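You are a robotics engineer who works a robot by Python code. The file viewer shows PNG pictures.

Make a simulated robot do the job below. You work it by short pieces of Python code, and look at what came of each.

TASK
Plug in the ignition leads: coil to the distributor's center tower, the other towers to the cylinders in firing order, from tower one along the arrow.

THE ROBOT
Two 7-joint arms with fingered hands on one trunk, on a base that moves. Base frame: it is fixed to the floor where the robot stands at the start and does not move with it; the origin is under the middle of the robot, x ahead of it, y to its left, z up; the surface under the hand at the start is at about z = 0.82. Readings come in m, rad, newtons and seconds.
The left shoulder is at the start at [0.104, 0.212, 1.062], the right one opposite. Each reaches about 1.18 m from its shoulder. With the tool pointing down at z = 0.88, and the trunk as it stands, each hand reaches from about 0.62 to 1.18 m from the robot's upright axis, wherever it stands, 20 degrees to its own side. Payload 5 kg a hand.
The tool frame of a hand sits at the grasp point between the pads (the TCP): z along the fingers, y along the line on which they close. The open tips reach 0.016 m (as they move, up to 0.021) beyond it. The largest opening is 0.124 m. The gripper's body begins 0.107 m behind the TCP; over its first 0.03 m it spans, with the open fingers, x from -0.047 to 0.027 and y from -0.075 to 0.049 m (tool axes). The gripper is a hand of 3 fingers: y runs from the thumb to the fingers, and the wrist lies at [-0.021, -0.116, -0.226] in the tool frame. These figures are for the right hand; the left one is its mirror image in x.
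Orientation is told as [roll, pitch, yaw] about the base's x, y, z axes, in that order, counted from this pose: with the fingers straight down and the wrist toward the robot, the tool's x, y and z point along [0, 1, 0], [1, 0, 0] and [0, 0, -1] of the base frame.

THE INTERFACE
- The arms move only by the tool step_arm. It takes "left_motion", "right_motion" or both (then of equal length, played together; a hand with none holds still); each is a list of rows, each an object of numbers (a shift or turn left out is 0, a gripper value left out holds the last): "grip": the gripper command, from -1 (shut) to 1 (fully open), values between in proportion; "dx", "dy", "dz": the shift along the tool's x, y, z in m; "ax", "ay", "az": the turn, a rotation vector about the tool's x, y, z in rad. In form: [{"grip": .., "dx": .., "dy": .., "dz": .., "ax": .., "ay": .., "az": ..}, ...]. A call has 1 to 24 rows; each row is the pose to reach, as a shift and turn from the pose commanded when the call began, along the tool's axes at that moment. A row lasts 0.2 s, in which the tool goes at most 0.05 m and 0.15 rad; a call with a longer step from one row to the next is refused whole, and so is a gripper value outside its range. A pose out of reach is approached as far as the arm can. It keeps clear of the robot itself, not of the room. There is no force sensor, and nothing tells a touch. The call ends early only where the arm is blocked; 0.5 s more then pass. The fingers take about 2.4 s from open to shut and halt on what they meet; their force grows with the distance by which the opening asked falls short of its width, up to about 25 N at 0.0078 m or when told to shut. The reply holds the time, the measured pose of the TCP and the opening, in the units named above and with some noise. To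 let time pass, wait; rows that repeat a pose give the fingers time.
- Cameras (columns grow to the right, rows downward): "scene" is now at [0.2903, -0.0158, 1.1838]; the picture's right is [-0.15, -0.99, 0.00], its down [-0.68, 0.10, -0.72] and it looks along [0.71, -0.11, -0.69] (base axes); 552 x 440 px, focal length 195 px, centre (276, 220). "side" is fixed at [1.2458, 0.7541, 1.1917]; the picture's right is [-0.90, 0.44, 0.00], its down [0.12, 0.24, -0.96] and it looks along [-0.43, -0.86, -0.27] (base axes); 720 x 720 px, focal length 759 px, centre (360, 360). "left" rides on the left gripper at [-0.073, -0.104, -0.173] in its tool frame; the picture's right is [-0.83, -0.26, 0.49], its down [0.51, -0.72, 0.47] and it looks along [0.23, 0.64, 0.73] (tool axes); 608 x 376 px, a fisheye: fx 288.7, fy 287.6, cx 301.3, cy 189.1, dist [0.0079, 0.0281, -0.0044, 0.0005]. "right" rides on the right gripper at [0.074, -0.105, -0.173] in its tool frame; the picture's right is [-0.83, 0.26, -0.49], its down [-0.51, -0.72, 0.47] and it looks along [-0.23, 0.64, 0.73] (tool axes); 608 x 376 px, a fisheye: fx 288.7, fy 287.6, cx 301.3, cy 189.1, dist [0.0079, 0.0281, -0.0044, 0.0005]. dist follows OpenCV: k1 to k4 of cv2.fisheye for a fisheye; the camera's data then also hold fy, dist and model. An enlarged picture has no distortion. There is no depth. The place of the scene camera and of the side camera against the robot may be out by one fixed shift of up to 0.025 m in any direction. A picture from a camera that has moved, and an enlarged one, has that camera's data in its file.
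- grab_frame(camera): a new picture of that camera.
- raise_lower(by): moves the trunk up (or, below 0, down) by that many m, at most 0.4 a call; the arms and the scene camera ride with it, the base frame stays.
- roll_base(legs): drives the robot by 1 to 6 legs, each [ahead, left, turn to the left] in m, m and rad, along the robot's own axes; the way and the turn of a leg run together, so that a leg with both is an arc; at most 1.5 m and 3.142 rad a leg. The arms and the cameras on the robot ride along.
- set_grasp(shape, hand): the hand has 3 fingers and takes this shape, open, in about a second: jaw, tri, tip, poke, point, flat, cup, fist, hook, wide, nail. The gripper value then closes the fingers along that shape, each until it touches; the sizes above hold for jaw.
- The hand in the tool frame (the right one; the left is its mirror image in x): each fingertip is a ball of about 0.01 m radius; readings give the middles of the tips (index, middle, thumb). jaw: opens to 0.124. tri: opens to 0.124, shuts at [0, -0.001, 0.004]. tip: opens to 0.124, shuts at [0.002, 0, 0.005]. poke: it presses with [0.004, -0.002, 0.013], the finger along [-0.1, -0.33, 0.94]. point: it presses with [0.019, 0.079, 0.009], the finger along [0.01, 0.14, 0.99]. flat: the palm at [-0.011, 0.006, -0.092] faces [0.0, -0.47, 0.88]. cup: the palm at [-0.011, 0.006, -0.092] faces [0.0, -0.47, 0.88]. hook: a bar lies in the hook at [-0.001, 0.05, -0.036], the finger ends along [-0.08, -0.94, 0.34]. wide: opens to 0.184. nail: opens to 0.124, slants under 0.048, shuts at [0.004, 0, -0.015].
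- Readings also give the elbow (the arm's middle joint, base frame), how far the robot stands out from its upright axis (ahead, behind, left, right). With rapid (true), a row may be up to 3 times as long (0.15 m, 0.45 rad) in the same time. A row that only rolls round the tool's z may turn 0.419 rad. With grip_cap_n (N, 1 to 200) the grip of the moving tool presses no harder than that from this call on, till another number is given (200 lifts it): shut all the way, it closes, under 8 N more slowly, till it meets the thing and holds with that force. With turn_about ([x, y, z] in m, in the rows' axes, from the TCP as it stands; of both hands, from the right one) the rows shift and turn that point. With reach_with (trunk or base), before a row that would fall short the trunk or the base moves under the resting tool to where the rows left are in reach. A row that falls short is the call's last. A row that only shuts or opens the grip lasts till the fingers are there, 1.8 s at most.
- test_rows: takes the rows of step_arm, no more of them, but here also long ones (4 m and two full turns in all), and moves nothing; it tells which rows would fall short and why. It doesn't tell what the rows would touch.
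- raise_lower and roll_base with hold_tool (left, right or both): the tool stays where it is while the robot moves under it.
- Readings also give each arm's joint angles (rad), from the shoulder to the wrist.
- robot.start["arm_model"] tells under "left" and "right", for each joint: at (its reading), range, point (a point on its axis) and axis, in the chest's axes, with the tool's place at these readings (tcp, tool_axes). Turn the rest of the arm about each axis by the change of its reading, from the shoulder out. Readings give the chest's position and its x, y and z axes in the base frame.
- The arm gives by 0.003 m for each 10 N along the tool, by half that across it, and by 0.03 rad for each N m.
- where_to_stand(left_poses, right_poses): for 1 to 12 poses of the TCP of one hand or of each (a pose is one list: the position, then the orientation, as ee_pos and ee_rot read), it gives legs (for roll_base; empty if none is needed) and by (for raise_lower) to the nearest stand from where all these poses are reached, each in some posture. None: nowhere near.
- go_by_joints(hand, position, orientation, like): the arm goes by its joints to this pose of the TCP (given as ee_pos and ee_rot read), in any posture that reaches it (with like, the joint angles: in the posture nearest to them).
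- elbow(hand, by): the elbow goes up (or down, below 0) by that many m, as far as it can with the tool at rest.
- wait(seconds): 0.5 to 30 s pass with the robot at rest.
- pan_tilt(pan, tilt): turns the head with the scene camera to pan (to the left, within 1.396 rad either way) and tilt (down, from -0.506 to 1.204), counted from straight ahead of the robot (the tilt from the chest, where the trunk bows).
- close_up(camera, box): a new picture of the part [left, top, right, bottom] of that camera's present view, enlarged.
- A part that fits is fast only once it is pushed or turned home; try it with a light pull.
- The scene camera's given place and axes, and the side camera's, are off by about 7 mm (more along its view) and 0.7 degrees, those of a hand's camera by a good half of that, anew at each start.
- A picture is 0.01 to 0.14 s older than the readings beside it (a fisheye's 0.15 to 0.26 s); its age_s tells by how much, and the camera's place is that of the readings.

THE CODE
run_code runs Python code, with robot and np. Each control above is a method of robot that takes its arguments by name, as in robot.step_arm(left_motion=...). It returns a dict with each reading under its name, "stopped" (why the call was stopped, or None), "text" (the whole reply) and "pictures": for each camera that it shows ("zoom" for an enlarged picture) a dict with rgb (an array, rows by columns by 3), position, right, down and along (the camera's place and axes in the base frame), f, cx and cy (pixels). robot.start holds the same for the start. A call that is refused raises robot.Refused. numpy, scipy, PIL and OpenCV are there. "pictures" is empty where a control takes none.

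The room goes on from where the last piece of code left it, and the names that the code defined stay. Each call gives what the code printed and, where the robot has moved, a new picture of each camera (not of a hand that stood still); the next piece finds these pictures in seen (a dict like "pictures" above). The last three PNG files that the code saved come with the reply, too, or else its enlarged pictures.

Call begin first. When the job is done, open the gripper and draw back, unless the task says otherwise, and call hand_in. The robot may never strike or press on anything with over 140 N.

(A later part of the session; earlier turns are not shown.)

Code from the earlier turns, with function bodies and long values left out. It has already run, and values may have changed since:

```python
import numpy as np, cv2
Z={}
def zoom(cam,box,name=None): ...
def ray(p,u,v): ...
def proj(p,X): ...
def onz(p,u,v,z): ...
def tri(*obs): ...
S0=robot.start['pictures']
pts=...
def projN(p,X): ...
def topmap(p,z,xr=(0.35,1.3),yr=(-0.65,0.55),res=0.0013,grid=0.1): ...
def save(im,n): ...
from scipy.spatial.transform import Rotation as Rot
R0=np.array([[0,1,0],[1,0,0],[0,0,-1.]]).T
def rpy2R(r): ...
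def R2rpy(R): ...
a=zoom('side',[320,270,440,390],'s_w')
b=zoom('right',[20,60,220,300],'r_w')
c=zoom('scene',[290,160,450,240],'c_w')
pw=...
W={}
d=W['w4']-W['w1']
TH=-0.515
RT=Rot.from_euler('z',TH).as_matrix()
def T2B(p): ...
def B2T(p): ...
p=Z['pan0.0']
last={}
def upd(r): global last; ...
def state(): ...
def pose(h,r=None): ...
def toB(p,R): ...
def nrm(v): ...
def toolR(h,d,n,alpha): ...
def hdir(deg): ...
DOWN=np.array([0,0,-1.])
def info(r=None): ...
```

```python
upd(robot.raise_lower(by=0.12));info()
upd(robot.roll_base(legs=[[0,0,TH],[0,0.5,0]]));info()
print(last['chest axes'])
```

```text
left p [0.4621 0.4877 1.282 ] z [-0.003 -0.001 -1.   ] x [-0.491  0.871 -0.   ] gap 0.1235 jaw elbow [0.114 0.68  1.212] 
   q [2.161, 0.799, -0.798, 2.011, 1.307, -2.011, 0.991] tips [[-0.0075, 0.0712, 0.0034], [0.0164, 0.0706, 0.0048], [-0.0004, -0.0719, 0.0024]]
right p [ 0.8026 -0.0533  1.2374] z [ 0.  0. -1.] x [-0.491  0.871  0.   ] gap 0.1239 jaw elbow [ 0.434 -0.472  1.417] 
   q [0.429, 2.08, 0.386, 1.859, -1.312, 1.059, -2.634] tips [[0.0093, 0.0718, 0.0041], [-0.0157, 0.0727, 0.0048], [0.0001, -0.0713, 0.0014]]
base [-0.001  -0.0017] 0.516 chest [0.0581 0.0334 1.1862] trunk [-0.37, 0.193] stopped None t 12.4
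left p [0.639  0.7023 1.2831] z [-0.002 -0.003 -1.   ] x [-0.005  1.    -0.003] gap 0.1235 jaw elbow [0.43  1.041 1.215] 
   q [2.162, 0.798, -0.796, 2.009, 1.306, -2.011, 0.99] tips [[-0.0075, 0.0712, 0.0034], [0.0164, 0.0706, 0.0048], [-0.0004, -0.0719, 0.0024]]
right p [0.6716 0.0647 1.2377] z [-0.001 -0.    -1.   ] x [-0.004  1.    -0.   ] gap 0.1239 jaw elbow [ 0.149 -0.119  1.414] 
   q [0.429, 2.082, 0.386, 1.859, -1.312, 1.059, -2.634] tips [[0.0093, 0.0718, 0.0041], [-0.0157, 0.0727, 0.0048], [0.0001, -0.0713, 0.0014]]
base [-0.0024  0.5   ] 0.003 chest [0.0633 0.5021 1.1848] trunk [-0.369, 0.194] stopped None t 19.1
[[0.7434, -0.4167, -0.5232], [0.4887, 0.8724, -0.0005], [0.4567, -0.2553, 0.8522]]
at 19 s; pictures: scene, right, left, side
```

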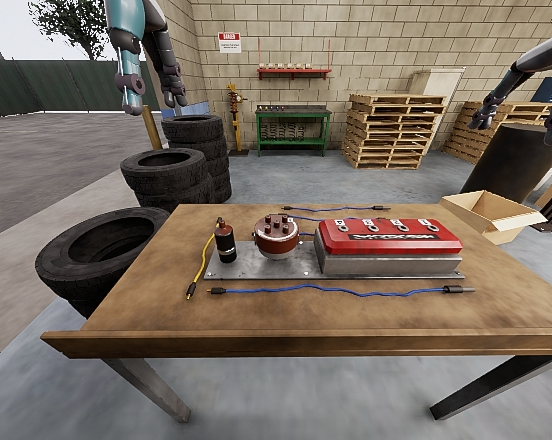

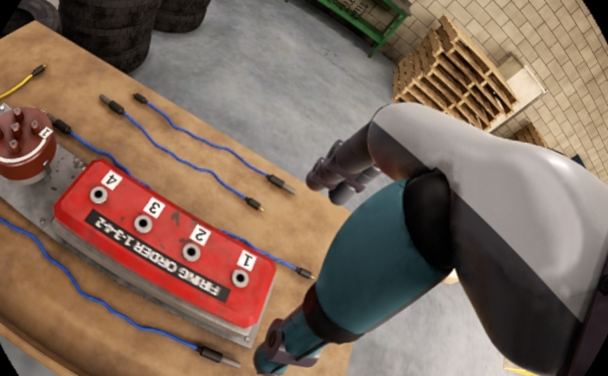

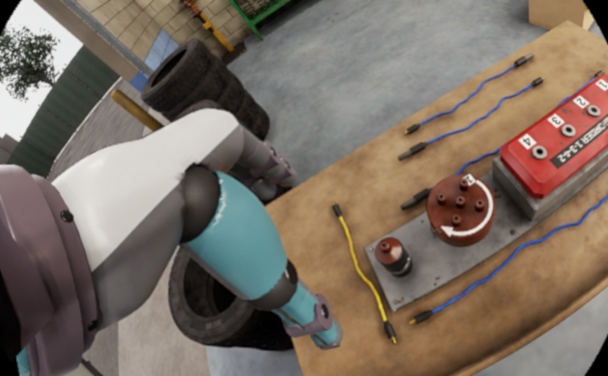

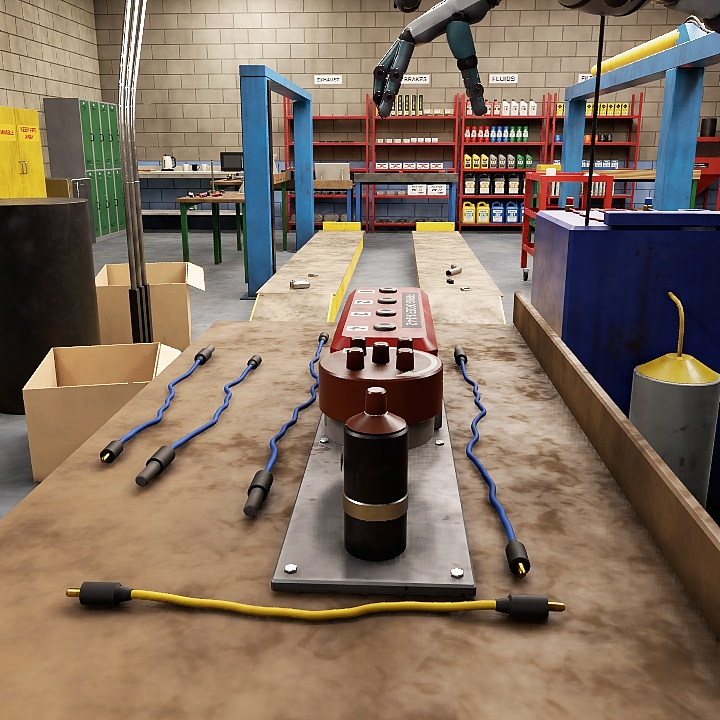

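```python
CMD={}
def sync(h=None):
    for k in ([h] if h else ['left','right']): CMD[k]=pose(k)
sync()
def mkrows(h,wps,step=0.03,astep=0.11,grip=None,base=None,minn=1):
    p0,Rb=base or CMD[h]; rows=[];poses=[]
    pa,Ra=p0,Rb
    for p,R in wps:
        p=np.array(p,float); rv=Rot.from_matrix(Ra.T@R).as_rotvec()
        n=max(minn,int(np.ceil(max(np.linalg.norm(p-pa)/step,np.linalg.norm(rv)/astep)-1e-6)))
        for i in range(1,n+1):
            poses.append((pa+(p-pa)*i/n, Ra@Rot.from_rotvec(rv*i/n).as_matrix()))
        pa,Ra=p,R
    return poses
def torow(base,ps,grip=None):
    p0,Rb=base; p,R=ps
    d=Rb.T@(p-p0); a=Rot.from_matrix(Rb.T@R).as_rotvec()
    row=dict(dx=float(d[0]),dy=float(d[1]),dz=float(d[2]),ax=float(a[0]),ay=float(a[1]),az=float(a[2]))
    if grip is not None: row['grip']=float(grip)
    return row
def path(h,wps,step=0.03,astep=0.11,grip=None,hold=0,verbose=True,**kw):
    poses=mkrows(h,wps,step,astep); poses+= [poses[-1]]*hold
    nch=int(np.ceil(len(poses)/24)); sz=int(np.ceil(len(poses)/nch))
    for i in range(0,len(poses),sz):
        ch=poses[i:i+sz]
        r=upd(robot.step_arm(**{h+'_motion':[torow(CMD[h],ps,grip) for ps in ch]},**kw))
        p,R=pose(h); e=p-ch[-1][0]; ea=Rot.from_matrix(R@ch[-1][1].T).as_rotvec()
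        if r['stopped'] or np.linalg.norm(e)>0.012 or np.linalg.norm(ea)>0.08:
            print('!!',r['stopped'],'err',e,ea, '|', r['text'][:300]); sync(h); return False
        CMD[h]=ch[-1]
    if verbose: print(h,'at',p,'err mm',(e*1000).round(1),'rot',ea.round(3),'gap',r[h+'_finger_gap'])
    return True
def move(h,p=None,R=None,**kw):
    return path(h,[(CMD[h][0] if p is None else p, CMD[h][1] if R is None else R)],**kw)
def rel(h,d,**kw): return move(h,CMD[h][0]+np.array(d,float),**kw)
def test(h,wps):
    rows=[torow(CMD[h],(np.array(p,float),R)) for p,R in wps]
    r=robot.test_rows(**{h+'_motion':rows}); return r['text']
def g2c(gap): return float(np.clip(gap/0.124*2-1,-1,1))
def grip(h,g,n=2,**kw):
    r=upd(robot.step_arm(**{h+'_motion':[{'grip':float(g)}]*n},**kw)); print('gap',r[h+'_finger_gap'],'tips',r[h+'_fingertips'],r['stopped']); return r
def gj(h,p,R,like=None):
    q=toB(p,R); kw={} if like is None else {'like':[float(x) for x in like]}
    r=upd(robot.go_by_joints(hand=h,position=[float(x) for x in q[:3]],orientation=[float(x) for x in q[3:]],**kw)); sync(h)
    print(h,'gj',pose(h)[0],r['stopped'],r[h+'_joint angles']); return r
Rl=toolR('left',DOWN,hdir(-30),45)
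print(test('left',[([0.75,0.8,1.12],Rl)]))
Rr=toolR('right',DOWN,hdir(30),45)
print(test('right',[([0.75,0.2,1.15],Rr)]))
```

```text
every row is in reach
left fingertips at the last pose, as now bent (base frame): [[1.112, 0.355, 1.124], [1.104, 0.369, 1.106], [0.985, 0.289, 1.119]]
every row is in reach
right fingertips at the last pose, as now bent (base frame): [[0.76, -0.267, 1.154], [0.744, -0.268, 1.136], [0.751, -0.124, 1.149]]
at 19 s; pictures: scene, side
```

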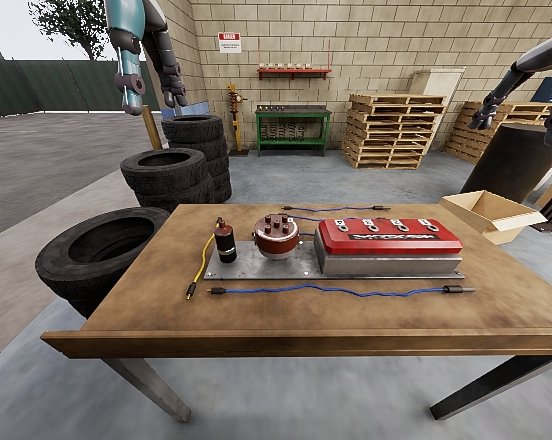

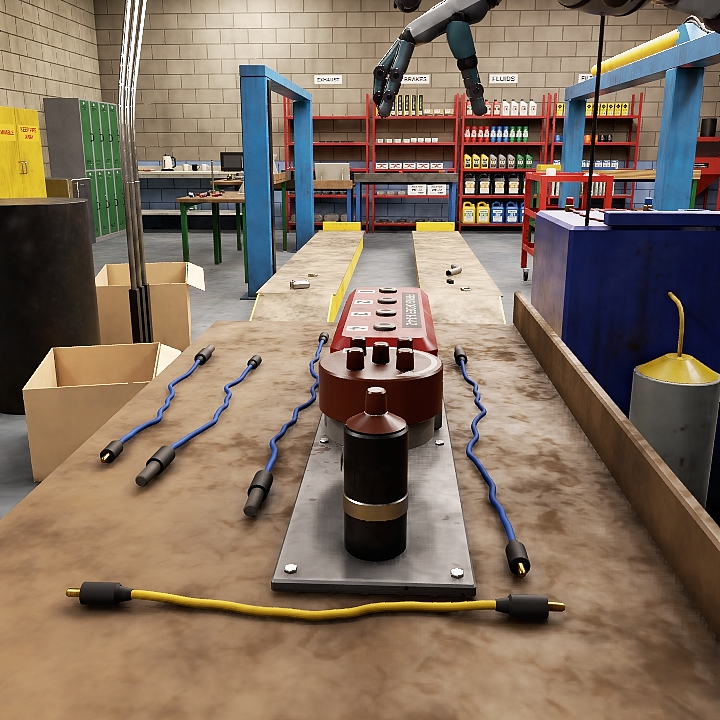

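```python
def camT(p):
    q=dict(p)
    for k in ('position','right','down','along'): q[k]=B2T(p[k])
    return q
def grab(cam): return camT(robot.grab_frame(camera=cam)['pictures'][cam])
def zoomT(cam,box): return camT(robot.close_up(camera=cam,box=[float(x) for x in box])['pictures']['zoom'])
SZ={'side':(720,720),'scene':(552,440),'left':(608,376),'right':(608,376)}
def zat(cam,X,half,full=None):
    f=full or grab(cam); uv=proj(f,X); w,h=SZ[cam]
    u=np.clip(uv[0],half,w-half); v=np.clip(uv[1],half,h-half)
    return zoomT(cam,[round(u-half),round(v-half),round(u+half),round(v+half)])
Rdown=R0.copy()
move('left',[0.75,0.78,1.13],Rdown)
ims=[]
def rs(im,n=500): return cv2.resize(im,(int(im.shape[1]*n/im.shape[0]),n),interpolation=cv2.INTER_AREA)
rows1=[];rows2=[];rows3=[]
for sh in ['jaw','tri','tip']:
    upd(robot.set_grasp(shape=sh,hand='left')); grip('left',g2c(0.018))
    P=pose('left')[0]
    rows1.append(rs(zat('side',P+[0,0,0.04],120)['rgb'])); rows2.append(rs(zat('scene',P+[0,0,0.04],30)['rgb']));rows3.append(rs(zat('left',P,90)['rgb']))
save(np.hstack(rows1),'a.png');save(np.hstack(rows2),'b.png');save(np.hstack(rows3),'c.png')
```

```text
left at [0.7504 0.7799 1.1298] err mm [ 0.4 -0.1 -0.2] rot [-0.003  0.005  0.003] gap 0.1237
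gap 0.0184 tips [[-0.0083, 0.0169, 0.0045], [0.0147, 0.0177, 0.0046], [-0.0007, -0.018, 0.0029]] None
gap 0.0158 tips [[-0.0111, 0.0188, 0.0044], [0.0128, 0.0181, 0.0051], [-0.0004, -0.0197, 0.0034]] None
gap 0.0174 tips [[-0.0019, 0.0166, 0.0055], [0.0133, -0.0036, -0.0571], [-0.0008, -0.019, 0.0039]] None
at 32 s; pictures: scene, left, side, a.png, b.png, c.png
```

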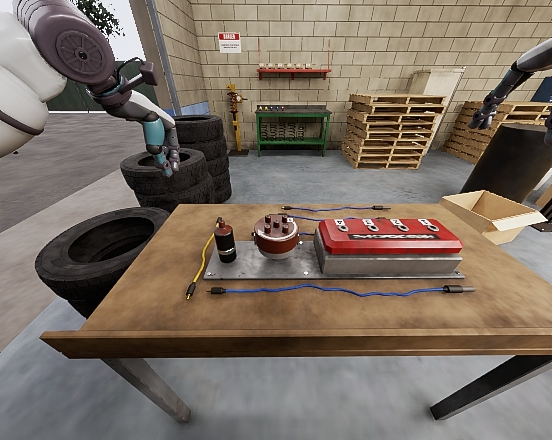

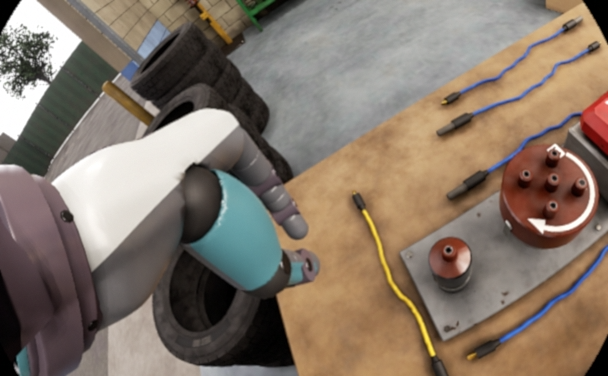

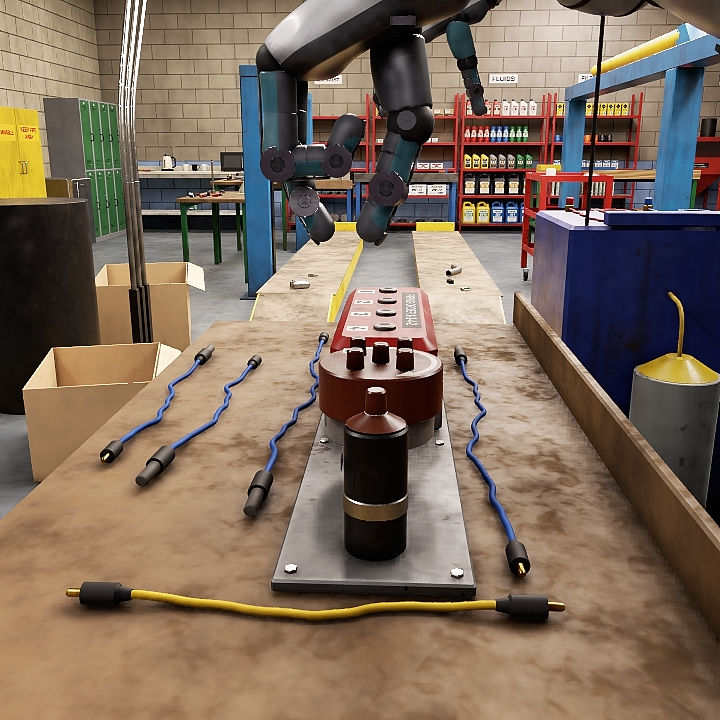

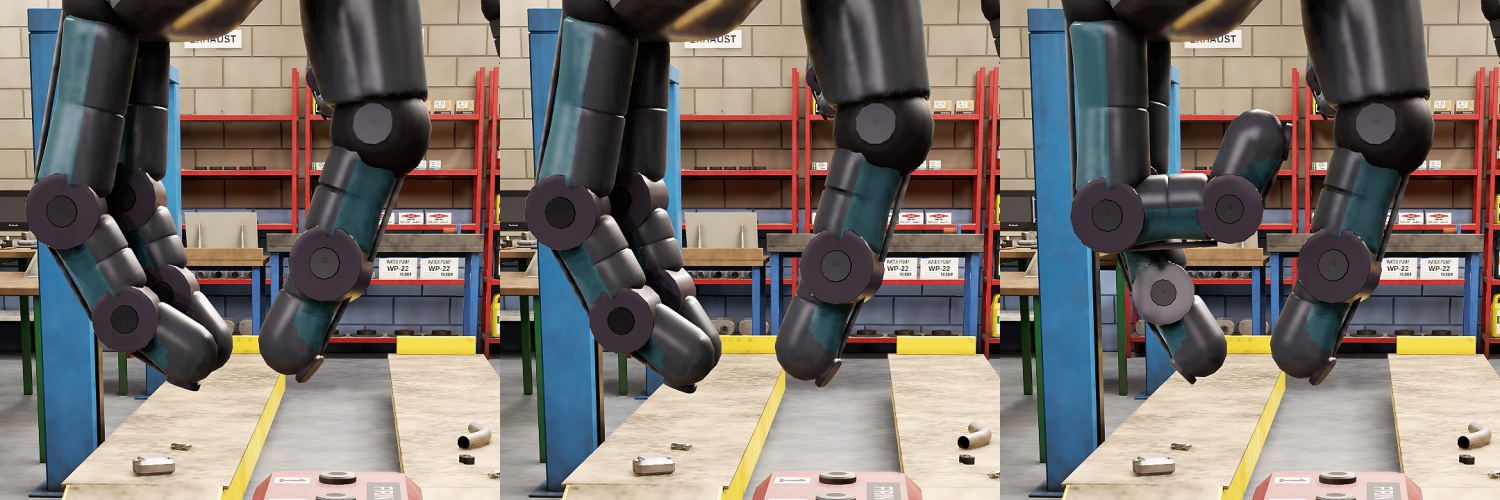

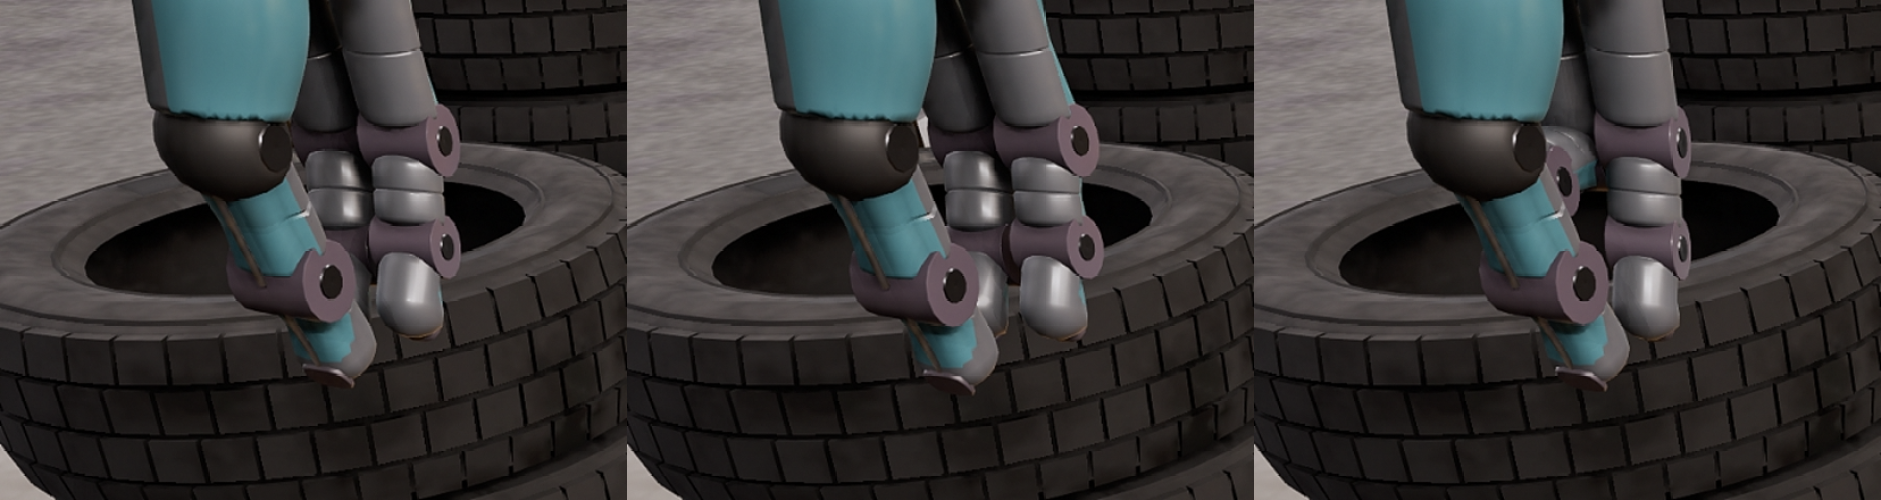

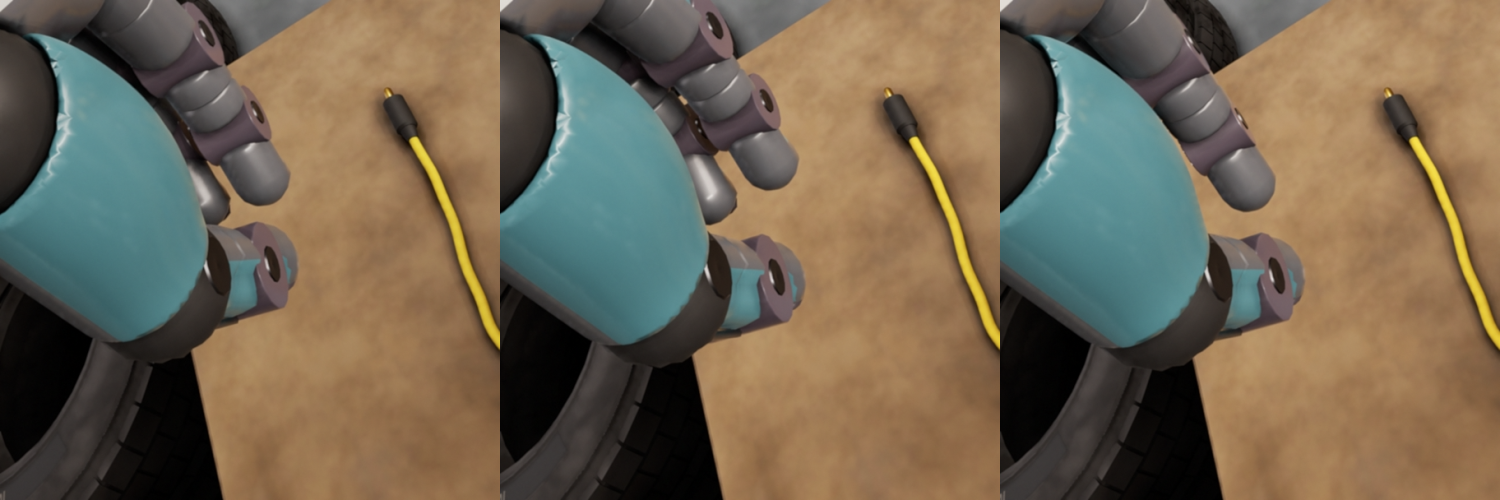

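```python
F={'coil':[0.729,0.662,0.993],'ctr':[0.7315,0.507,0.993],'t1':[0.7566,0.482,0.993],'t2':[0.7065,0.482,0.993],'t3':[0.7065,0.532,0.993],'t4':[0.7566,0.532,0.993],
   'w1':[0.730,0.036,0.968],'w2':[0.730,0.125,0.968],'w3':[0.730,0.214,0.968],'w4':[0.730,0.303,0.968]}
F={k:np.array(v) for k,v in F.items()}
VIEWS=[]
def inview(f,X,cam,m=25):
    uv=proj(f,X);w,h=SZ[cam]
    return (X-f['position'])@f['along']>0.05 and m<uv[0]<w-m and m<uv[1]<h-m
def collect(cam,keys=('coil','ctr','w4','w3','w2','w1')):
    f=grab(cam); v={'cam':cam,'full':f,'z':{},'state':last}
    for k in keys:
        if inview(f,F[k],cam):
            dist=np.linalg.norm(F[k]-f['position']); rad=0.06 if k=='ctr' else 0.035
            half=max(SZ[cam][0]/12,f['f']*rad/dist*1.1)
            v['z'][k]=zat(cam,F[k],half,f)
    VIEWS.append(v); return v
def Ryp(yaw,pitch=0,roll=0): return Rot.from_euler('xyz',np.radians([roll,pitch,yaw])).as_matrix()@R0
robot.pan_tilt(pan=0,tilt=0.6)
collect('left');collect('side');collect('scene');collect('right')
ims=[]
for p,R in [([0.78,0.66,1.13],Ryp(0,-15)),([0.85,0.58,1.15],Ryp(-25,-25)),([0.72,0.50,1.13],Ryp(-45,-20,0)),([0.80,0.45,1.13],Ryp(10,-20,0))]:
    t=test('left',[(p,R)])
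    if not t.startswith('every'): print(t); continue
    move('left',p,R,hold=2); ims.append(collect('left')['full']['rgb'])
save(np.vstack([np.hstack(ims[:2]),np.hstack(ims[2:4])]),'a.png')
```

```text
left at [0.7797 0.6593 1.1307] err mm [-0.3 -0.7  0.7] rot [ 0.003  0.003 -0.001] gap 0.0179
left at [0.8496 0.5801 1.1529] err mm [-0.4  0.1  2.9] rot [0.005 0.001 0.001] gap 0.0179
left at [0.7204 0.4983 1.1308] err mm [ 0.4 -1.7  0.8] rot [ 0.003  0.002 -0.001] gap 0.0179
left at [0.7992 0.4503 1.1311] err mm [-0.8  0.3  1.1] rot [ 0.002 -0.002  0.001] gap 0.0179
at 41 s; pictures: scene, left, side, a.png
```

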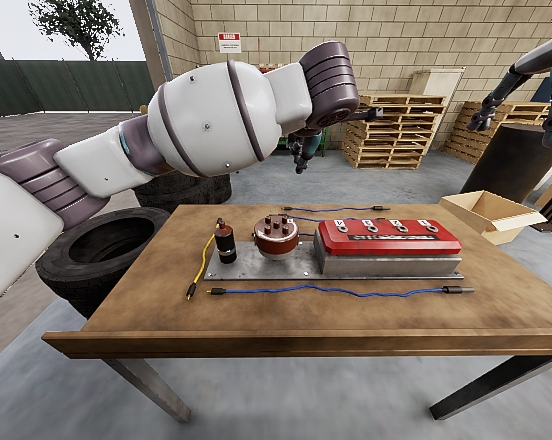

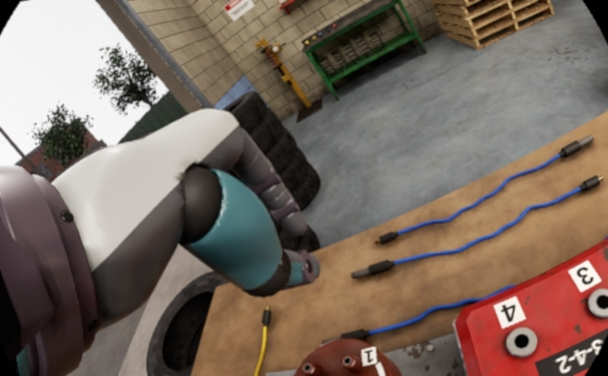

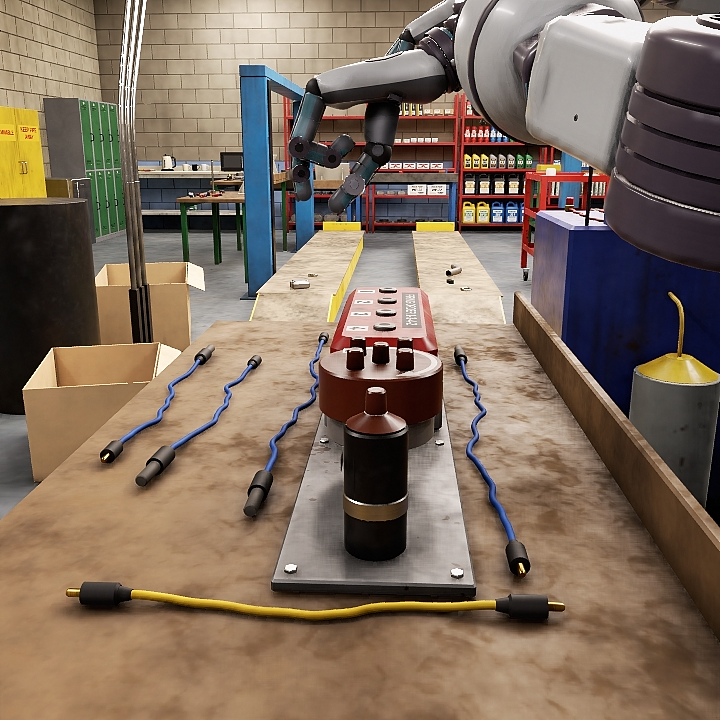

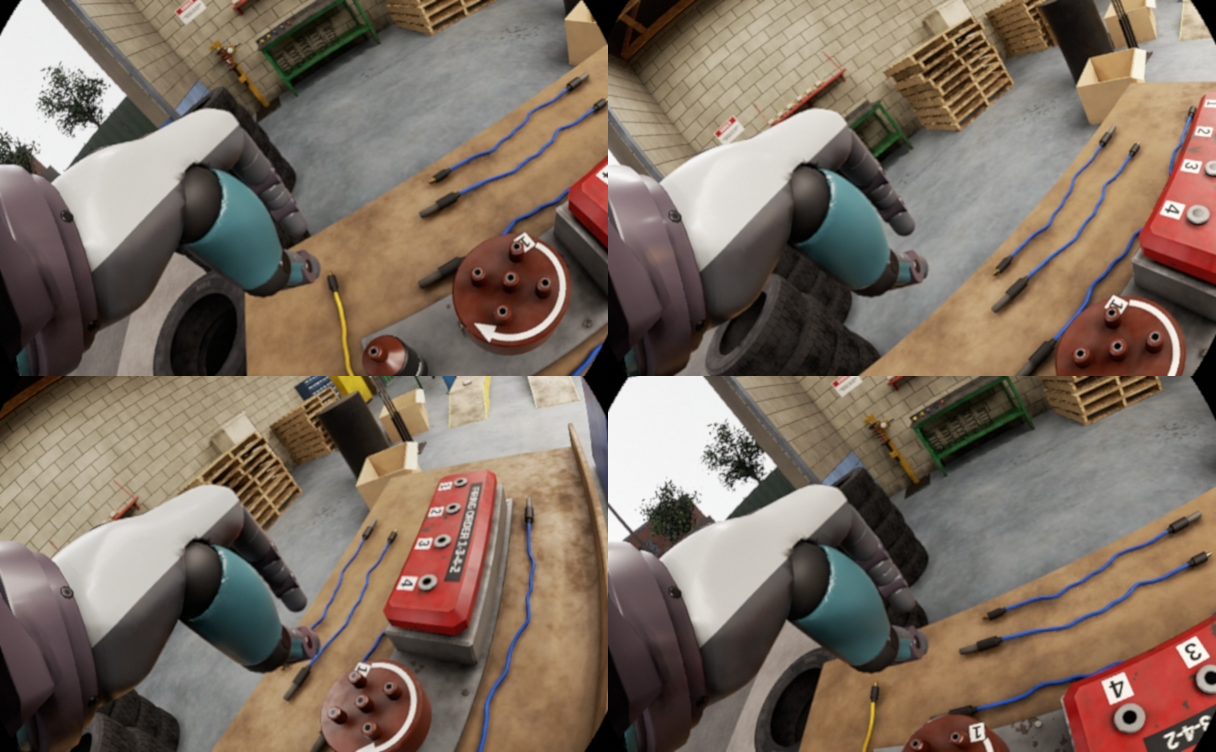

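```python
AM=robot.start['arm_model']
def chestT(r=None):
    r=r or last
    C=np.array(r['chest axes']).T
    return B2T(r['chest position']), RT.T@C
def fk(h,q,ch=None):
    m=AM[h]; cp,cR=ch or chestT()
    R=np.eye(3);t=np.zeros(3);P=[];A=[]
    for i in range(7):
        pt=R@np.array(m['point'][i])+t; ax=R@nrm(m['axis'][i]); P.append(cp+cR@pt);A.append(cR@ax)
        Q=Rot.from_rotvec(ax*(q[i]-m['at'][i])).as_matrix()
        R=Q@R; t=Q@(t-pt)+pt
    return cp+cR@(R@np.array(m['tcp'])+t), cR@R@np.array(m['tool_axes']).T, np.array(P), np.array(A)
for h in('left','right'):
    p,R,P,A=fk(h,last[h+'_joint angles']); print(p,pose(h)[0],np.abs(R-pose(h)[1]).max());print(P, B2T(last[h+'_elbow']))
ims=[]
for p,R in [([0.66,0.62,1.13],toolR('left',DOWN,hdir(-30),55)),([0.70,0.60,1.12],toolR('left',DOWN,hdir(-70),45)),([0.70,0.72,1.12],toolR('left',DOWN,hdir(-90),45)),([0.68,0.70,1.14],Ryp(0,0,0))]:
    t=test('left',[(p,R)])
    if not t.startswith('every'): print(t); continue
    move('left',p,R,hold=2); ims.append(collect('left')['full']['rgb']); print(fk('left',last['left_joint angles'])[2][3:6].round(3).tolist(),last['left_joint angles'])
while len(ims)<4: ims.append(ims[-1])
save(np.vstack([np.hstack(ims[:2]),np.hstack(ims[2:4])]),'a.png')
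```

```text
[0.8004 0.4494 1.1306] [0.7992 0.4503 1.1311] 0.0031921445693615935
[[0.0808 0.63   1.1785]
 [0.0805 0.7138 1.1785]
 [0.2139 0.7665 1.1761]
 [0.5381 0.8575 1.1805]
 [0.5864 0.726  1.2209]
 [0.6132 0.4383 1.3024]
 [0.6586 0.4463 1.2726]] [0.5372 0.8562 1.1825]
[0.6724 0.0631 1.239 ] [0.6723 0.0635 1.2374] 0.0017585655949670486
[[ 0.0819  0.3741  1.1785]
 [ 0.0823  0.2904  1.1784]
 [ 0.0913  0.165   1.2478]
 [ 0.1469 -0.1205  1.4174]
 [ 0.2862 -0.088   1.4453]
 [ 0.5568  0.041   1.4644]
 [ 0.5898  0.0412  1.4205]] [ 0.1442 -0.1187  1.4167]
left at [0.6602 0.6201 1.1296] err mm [ 0.2  0.1 -0.4] rot [ 0.002 -0.     0.002] gap 0.0179
[[0.433, 1.031, 1.25], [0.47, 0.892, 1.274], [0.475, 0.593, 1.303]] [2.311, 0.791, -1.442, 2.327, 1.005, -1.925, 2.611]
left at [0.7008 0.601  1.1197] err mm [ 0.8  1.  -0.3] rot [0.004 0.    0.001] gap 0.0179
[[0.34, 1.117, 1.194], [0.423, 1.0, 1.221], [0.53, 0.723, 1.266]] [2.168, 1.065, -1.396, 2.257, 0.984, -1.07, 1.967]
left at [0.7018 0.719  1.1212] err mm [ 1.8 -1.   1.2] rot [ 0.004 -0.003 -0.002] gap 0.0179
[[0.243, 1.164, 1.183], [0.368, 1.095, 1.211], [0.584, 0.894, 1.265]] [2.089, 1.29, -1.344, 2.04, 1.655, -0.782, 1.025]
left at [0.68   0.6997 1.1426] err mm [-0.  -0.3  2.6] rot [0.006 0.002 0.004] gap 0.0179
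[[0.357, 1.097, 1.258], [0.444, 0.988, 1.3], [0.564, 0.721, 1.367]] [2.393, 0.993, -1.447, 2.101, 1.3, -1.513, 1.101]
at 50 s; pictures: scene, left, side, a.png
```

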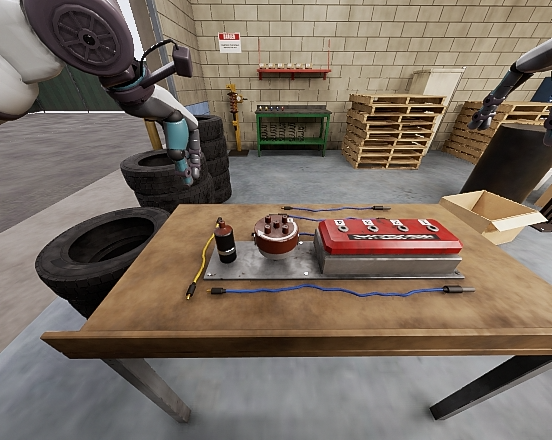

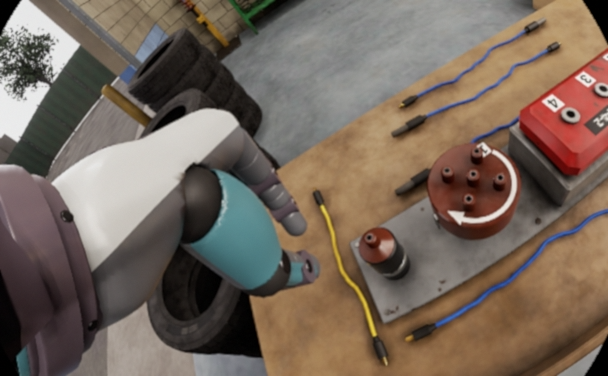

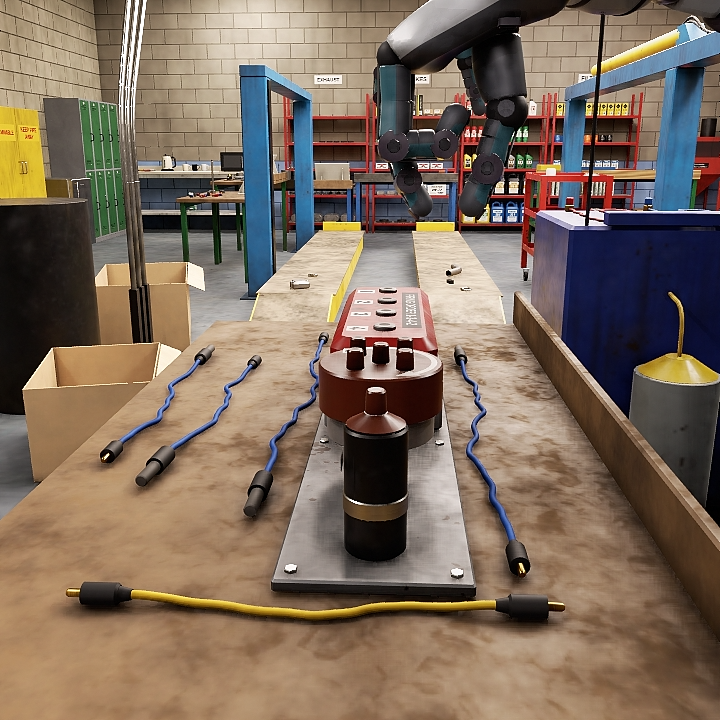

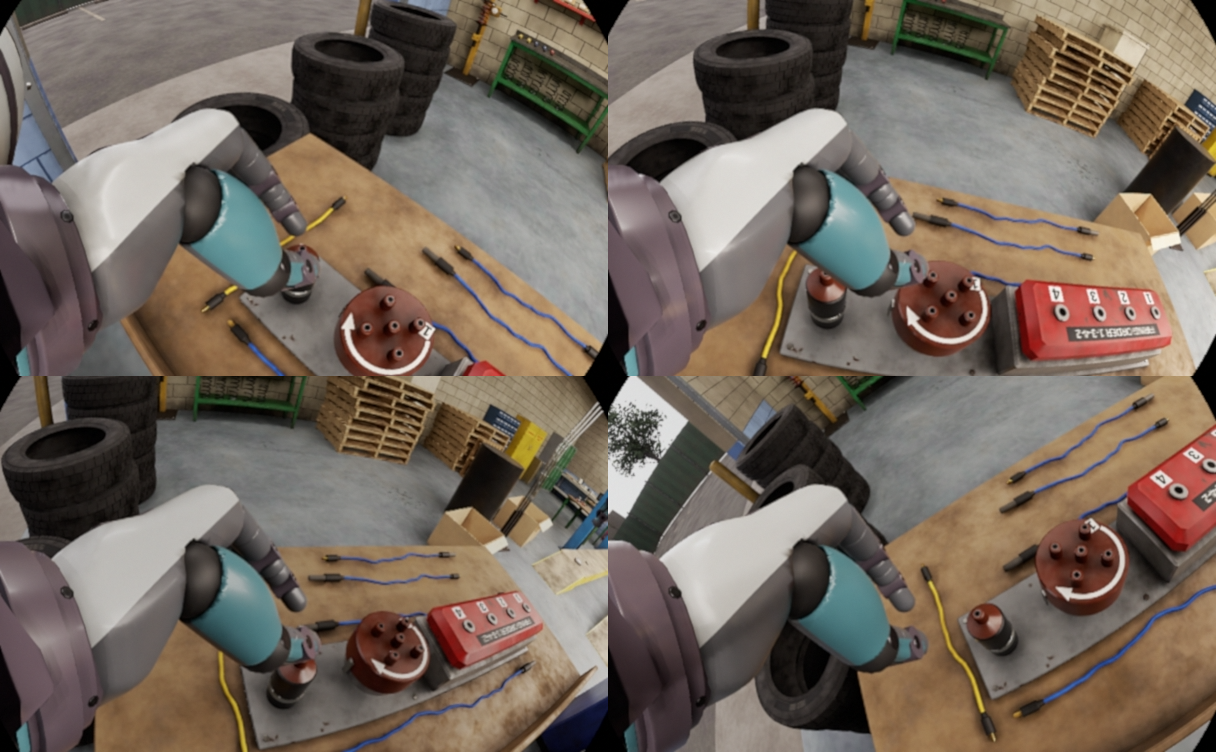

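```python
move('left',[0.68,0.90,1.20],Ryp(0,0,0))
upd(robot.set_grasp(shape='tip',hand='right')); grip('right',g2c(0.03)); sync('right')
ims=[]
for p,R in [([0.70,0.10,1.13],Ryp(0,0,0)),([0.72,0.28,1.14],Ryp(10,0,0)),([0.70,0.34,1.13],Ryp(50,-10,0)),([0.66,0.38,1.13],toolR('right',DOWN,hdir(30),55)),([0.70,0.40,1.12],toolR('right',DOWN,hdir(70),45)),([0.70,0.10,1.10],toolR('right',DOWN,hdir(80),45))]:
    t=test('right',[(p,R)])
    if not t.startswith('every'): print(t); continue
    move('right',p,R,hold=2); ims.append(collect('right')['full']['rgb']); print(fk('right',last['right_joint angles'])[2][3:6].round(3).tolist(),last['right_joint angles'])
while len(ims)<6: ims.append(ims[-1])
save(np.vstack([np.hstack(ims[:3]),np.hstack(ims[3:6])]),'a.png')
```

```text
left at [0.6804 0.9006 1.1998] err mm [ 0.4  0.6 -0.2] rot [0.004 0.001 0.002] gap 0.0179
gap 0.0282 tips [[0.0017, 0.0235, 0.0051], [-0.0127, -0.0031, -0.0563], [0.0003, -0.0259, 0.0041]] None
right at [0.6995 0.0983 1.1301] err mm [-0.5 -1.7  0.1] rot [-0.     0.001  0.004] gap 0.0278
[[0.187, -0.112, 1.417], [0.326, -0.069, 1.409], [0.583, 0.077, 1.355]] [0.258, 2.115, 0.344, 1.955, -1.482, 0.853, -2.447]
right at [0.721  0.2794 1.1398] err mm [ 1.  -0.6 -0.2] rot [0.002 0.002 0.002] gap 0.0278
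[[0.278, -0.035, 1.473], [0.401, 0.04, 1.453], [0.611, 0.236, 1.368]] [0.044, 2.349, 0.606, 1.984, -1.443, 0.78, -2.306]
right hand would fall short: row 1 (row 1: joint 7 at its end (1 is at the shoulder); short by 0.007 m and 0.07 rad; another posture of the arm reaches the last pose; with reach_with the robot looks for a place from which the rows are in reach)
right fingertips at the last pose, as now bent (base frame): [[0.799, -0.039, 1.129], [0.768, -0.066, 1.184], [0.753, -0.058, 1.121]]
right at [0.6607 0.3789 1.1302] err mm [ 0.7 -1.1  0.2] rot [ 0.003 -0.007  0.001] gap 0.0278
[[0.358, 0.004, 1.449], [0.418, 0.132, 1.412], [0.476, 0.405, 1.302]] [-0.199, 2.438, 0.993, 2.335, -1.946, 1.461, -0.302]
right at [0.701  0.3989 1.1205] err mm [ 1.  -1.1  0.5] rot [ 0.003 -0.003  0.   ] gap 0.0278
[[0.306, -0.096, 1.351], [0.399, 0.014, 1.33], [0.531, 0.276, 1.263]] [-0.29, 2.136, 0.93, 2.262, -2.194, 0.735, -0.901]
right at [0.7    0.0993 1.0994] err mm [-0.  -0.7 -0.6] rot [ 0.002 -0.005 -0.002] gap 0.0278
[[0.135, -0.187, 1.204], [0.279, -0.167, 1.219], [0.556, -0.054, 1.243]] [-0.11, 1.623, 0.757, 1.916, -1.253, 0.7, -2.409]
at 68 s; pictures: scene, right, left, side, a.png
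```

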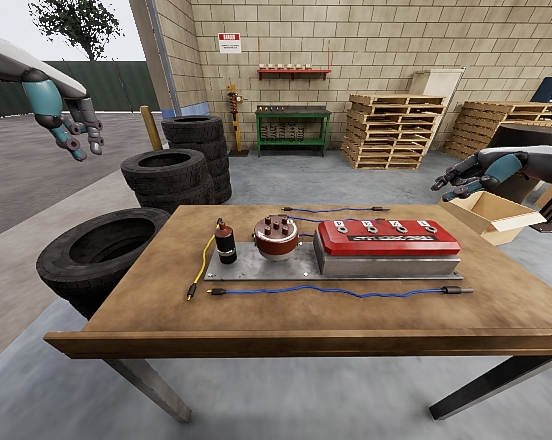

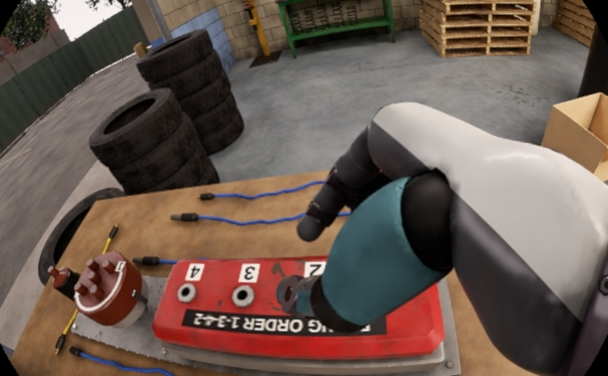

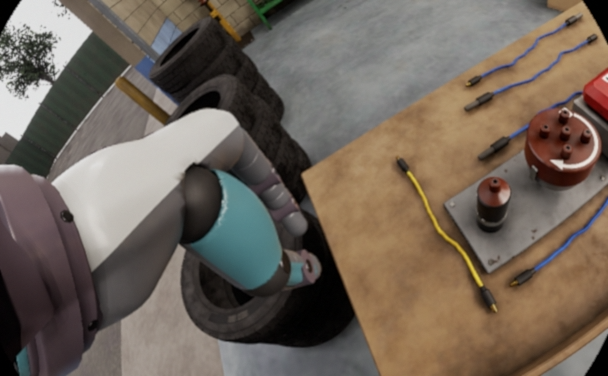

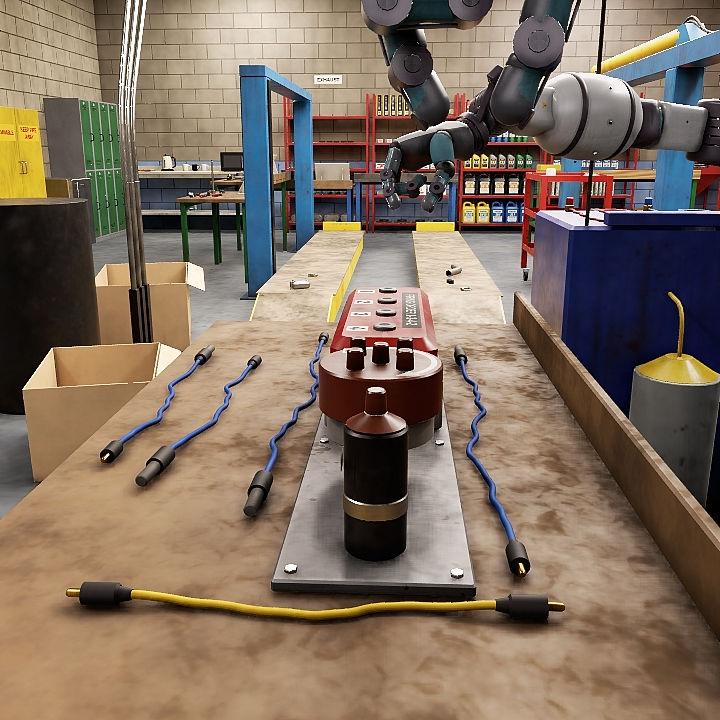

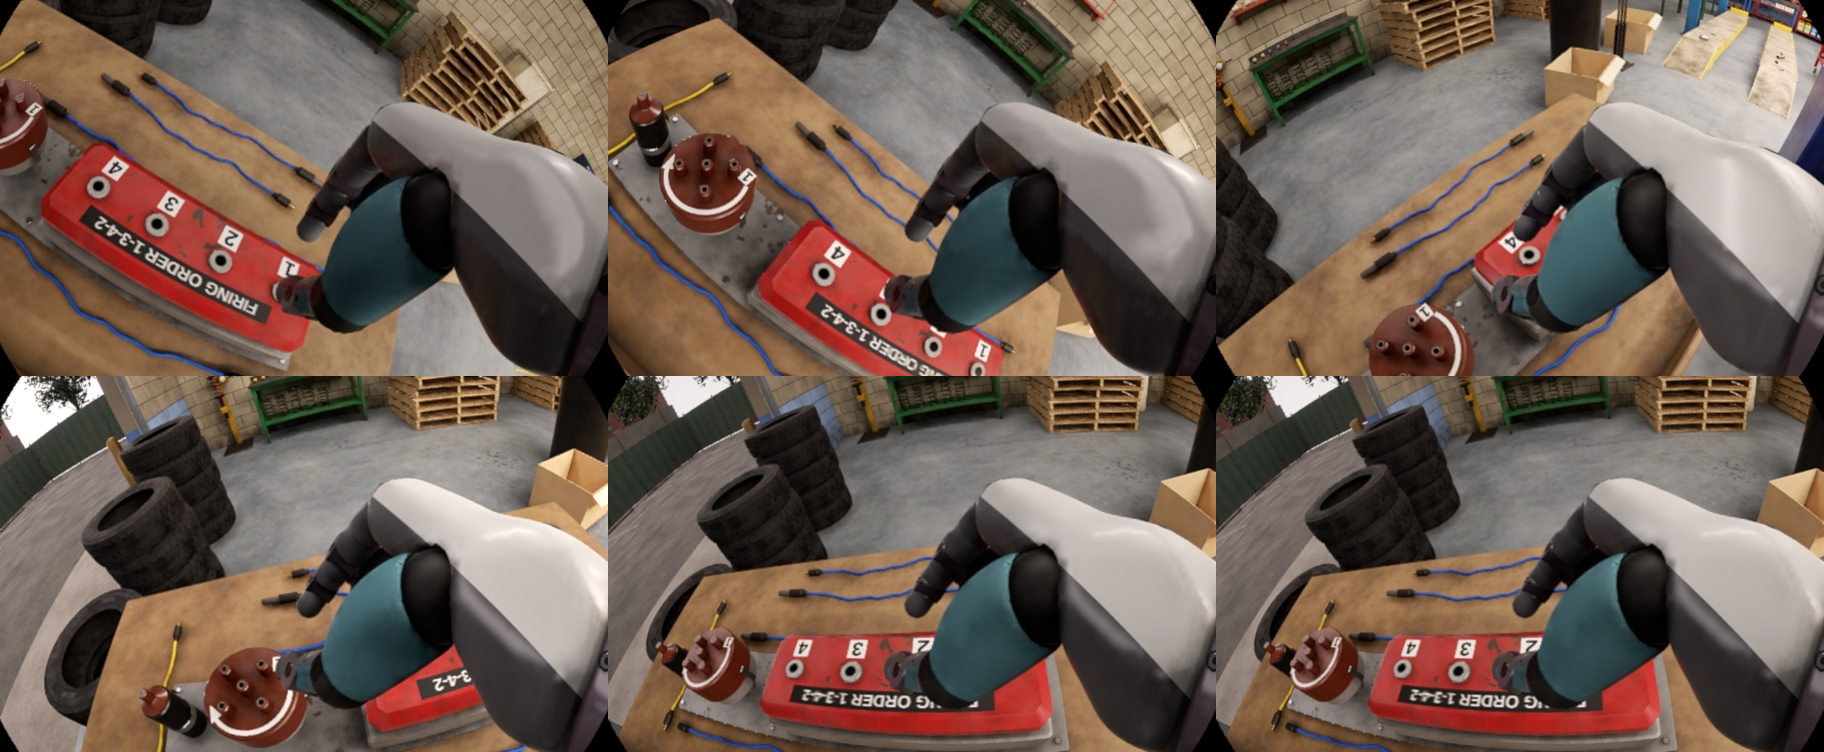

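```python
def rect(p,C,half,res):
    n=int(round(half/res)); a=np.arange(-n,n+1)*res
    X=np.stack(np.broadcast_arrays(C[0]-a[:,None],C[1]-a[None,:],C[2]),-1)
    uv=(projN(p,X)-PIXOFF).astype(np.float32)
    return cv2.remap(np.ascontiguousarray(p['rgb']),uv[...,0],uv[...,1],cv2.INTER_CUBIC),n
PIXOFF=0.5
def circscore(im,rp):
    g=cv2.GaussianBlur(im.astype(np.float32).mean(2),(0,0),1.2)
    gx=cv2.Sobel(g,cv2.CV_32F,1,0);gy=cv2.Sobel(g,cv2.CV_32F,0,1)
    m=np.hypot(gx,gy); s=1/(m+25); gx*=s;gy*=s
    k=int(rp+4); yy,xx=np.mgrid[-k:k+1,-k:k+1]; rr=np.hypot(xx,yy)+1e-9
    w=np.exp(-(rr-rp)**2/2/1.0**2); w/=w.sum()
    return cv2.filter2D(gx,-1,(w*xx/rr).astype(np.float32))+cv2.filter2D(gy,-1,(w*yy/rr).astype(np.float32))
def findhole(p,C,rad,search=0.012,res=None):
    res=res or rad/16
    im,n=rect(p,C,search+rad*1.5,res); best=None
    for rp in (14.5,15.25,16,16.75,17.5):
        s=circscore(im,rp); k=int(search/res); sub=s[n-k:n+k+1,n-k:n+k+1]
        i,j=np.unravel_index(sub.argmax(),sub.shape); i+=n-k;j+=n-k
        if best is None or s[i,j]>best[0]:
            di=0.5*(s[i-1,j]-s[i+1,j])/(s[i-1,j]-2*s[i,j]+s[i+1,j]-1e-9); dj=0.5*(s[i,j-1]-s[i,j+1])/(s[i,j-1]-2*s[i,j]+s[i,j+1]-1e-9)
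            best=(s[i,j],i+np.clip(di,-1,1),j+np.clip(dj,-1,1),rp)
    sc,i,j,rp=best
    X=np.array([C[0]-(i-n)*res,C[1]-(j-n)*res,C[2]])
    vis=im.copy(); cv2.circle(vis,(int(j*8),int(i*8)),int(rp*8),(0,255,0),1,cv2.LINE_AA,3)
    return X,sc,rp*res,vis
def detect(search=0.012,cor=lambda p,c:p):
    obs=[];tiles=[]
    for vi,v in enumerate(VIEWS):
        row=[]
        for k in F:
            zk='ctr' if k[0]=='t' else k
            t=np.zeros((110,110,3),np.uint8)
            if zk in v['z']:
                p=cor(v['z'][zk],v['cam'])
                X,sc,r,vis=findhole(p,F[k],0.007 if k[0]=='w' else 0.0037,search*(1.6 if k[0]=='w' else 1))
                t=cv2.resize(vis,(110,110),interpolation=cv2.INTER_AREA); cv2.putText(t,'%d%s %.2f %.1f'%(vi,v['cam'][:2],sc,r*1000),(0,10),0,0.36,(255,255,0),1)
                obs.append((vi,zk,k,proj(p,X),sc))
            row.append(t)
        tiles.append(np.vstack(row))
    return obs,np.hstack(tiles)
obs,m=detect();save(m,'a.png')
```

```text
at 68 s; pictures: a.png
```

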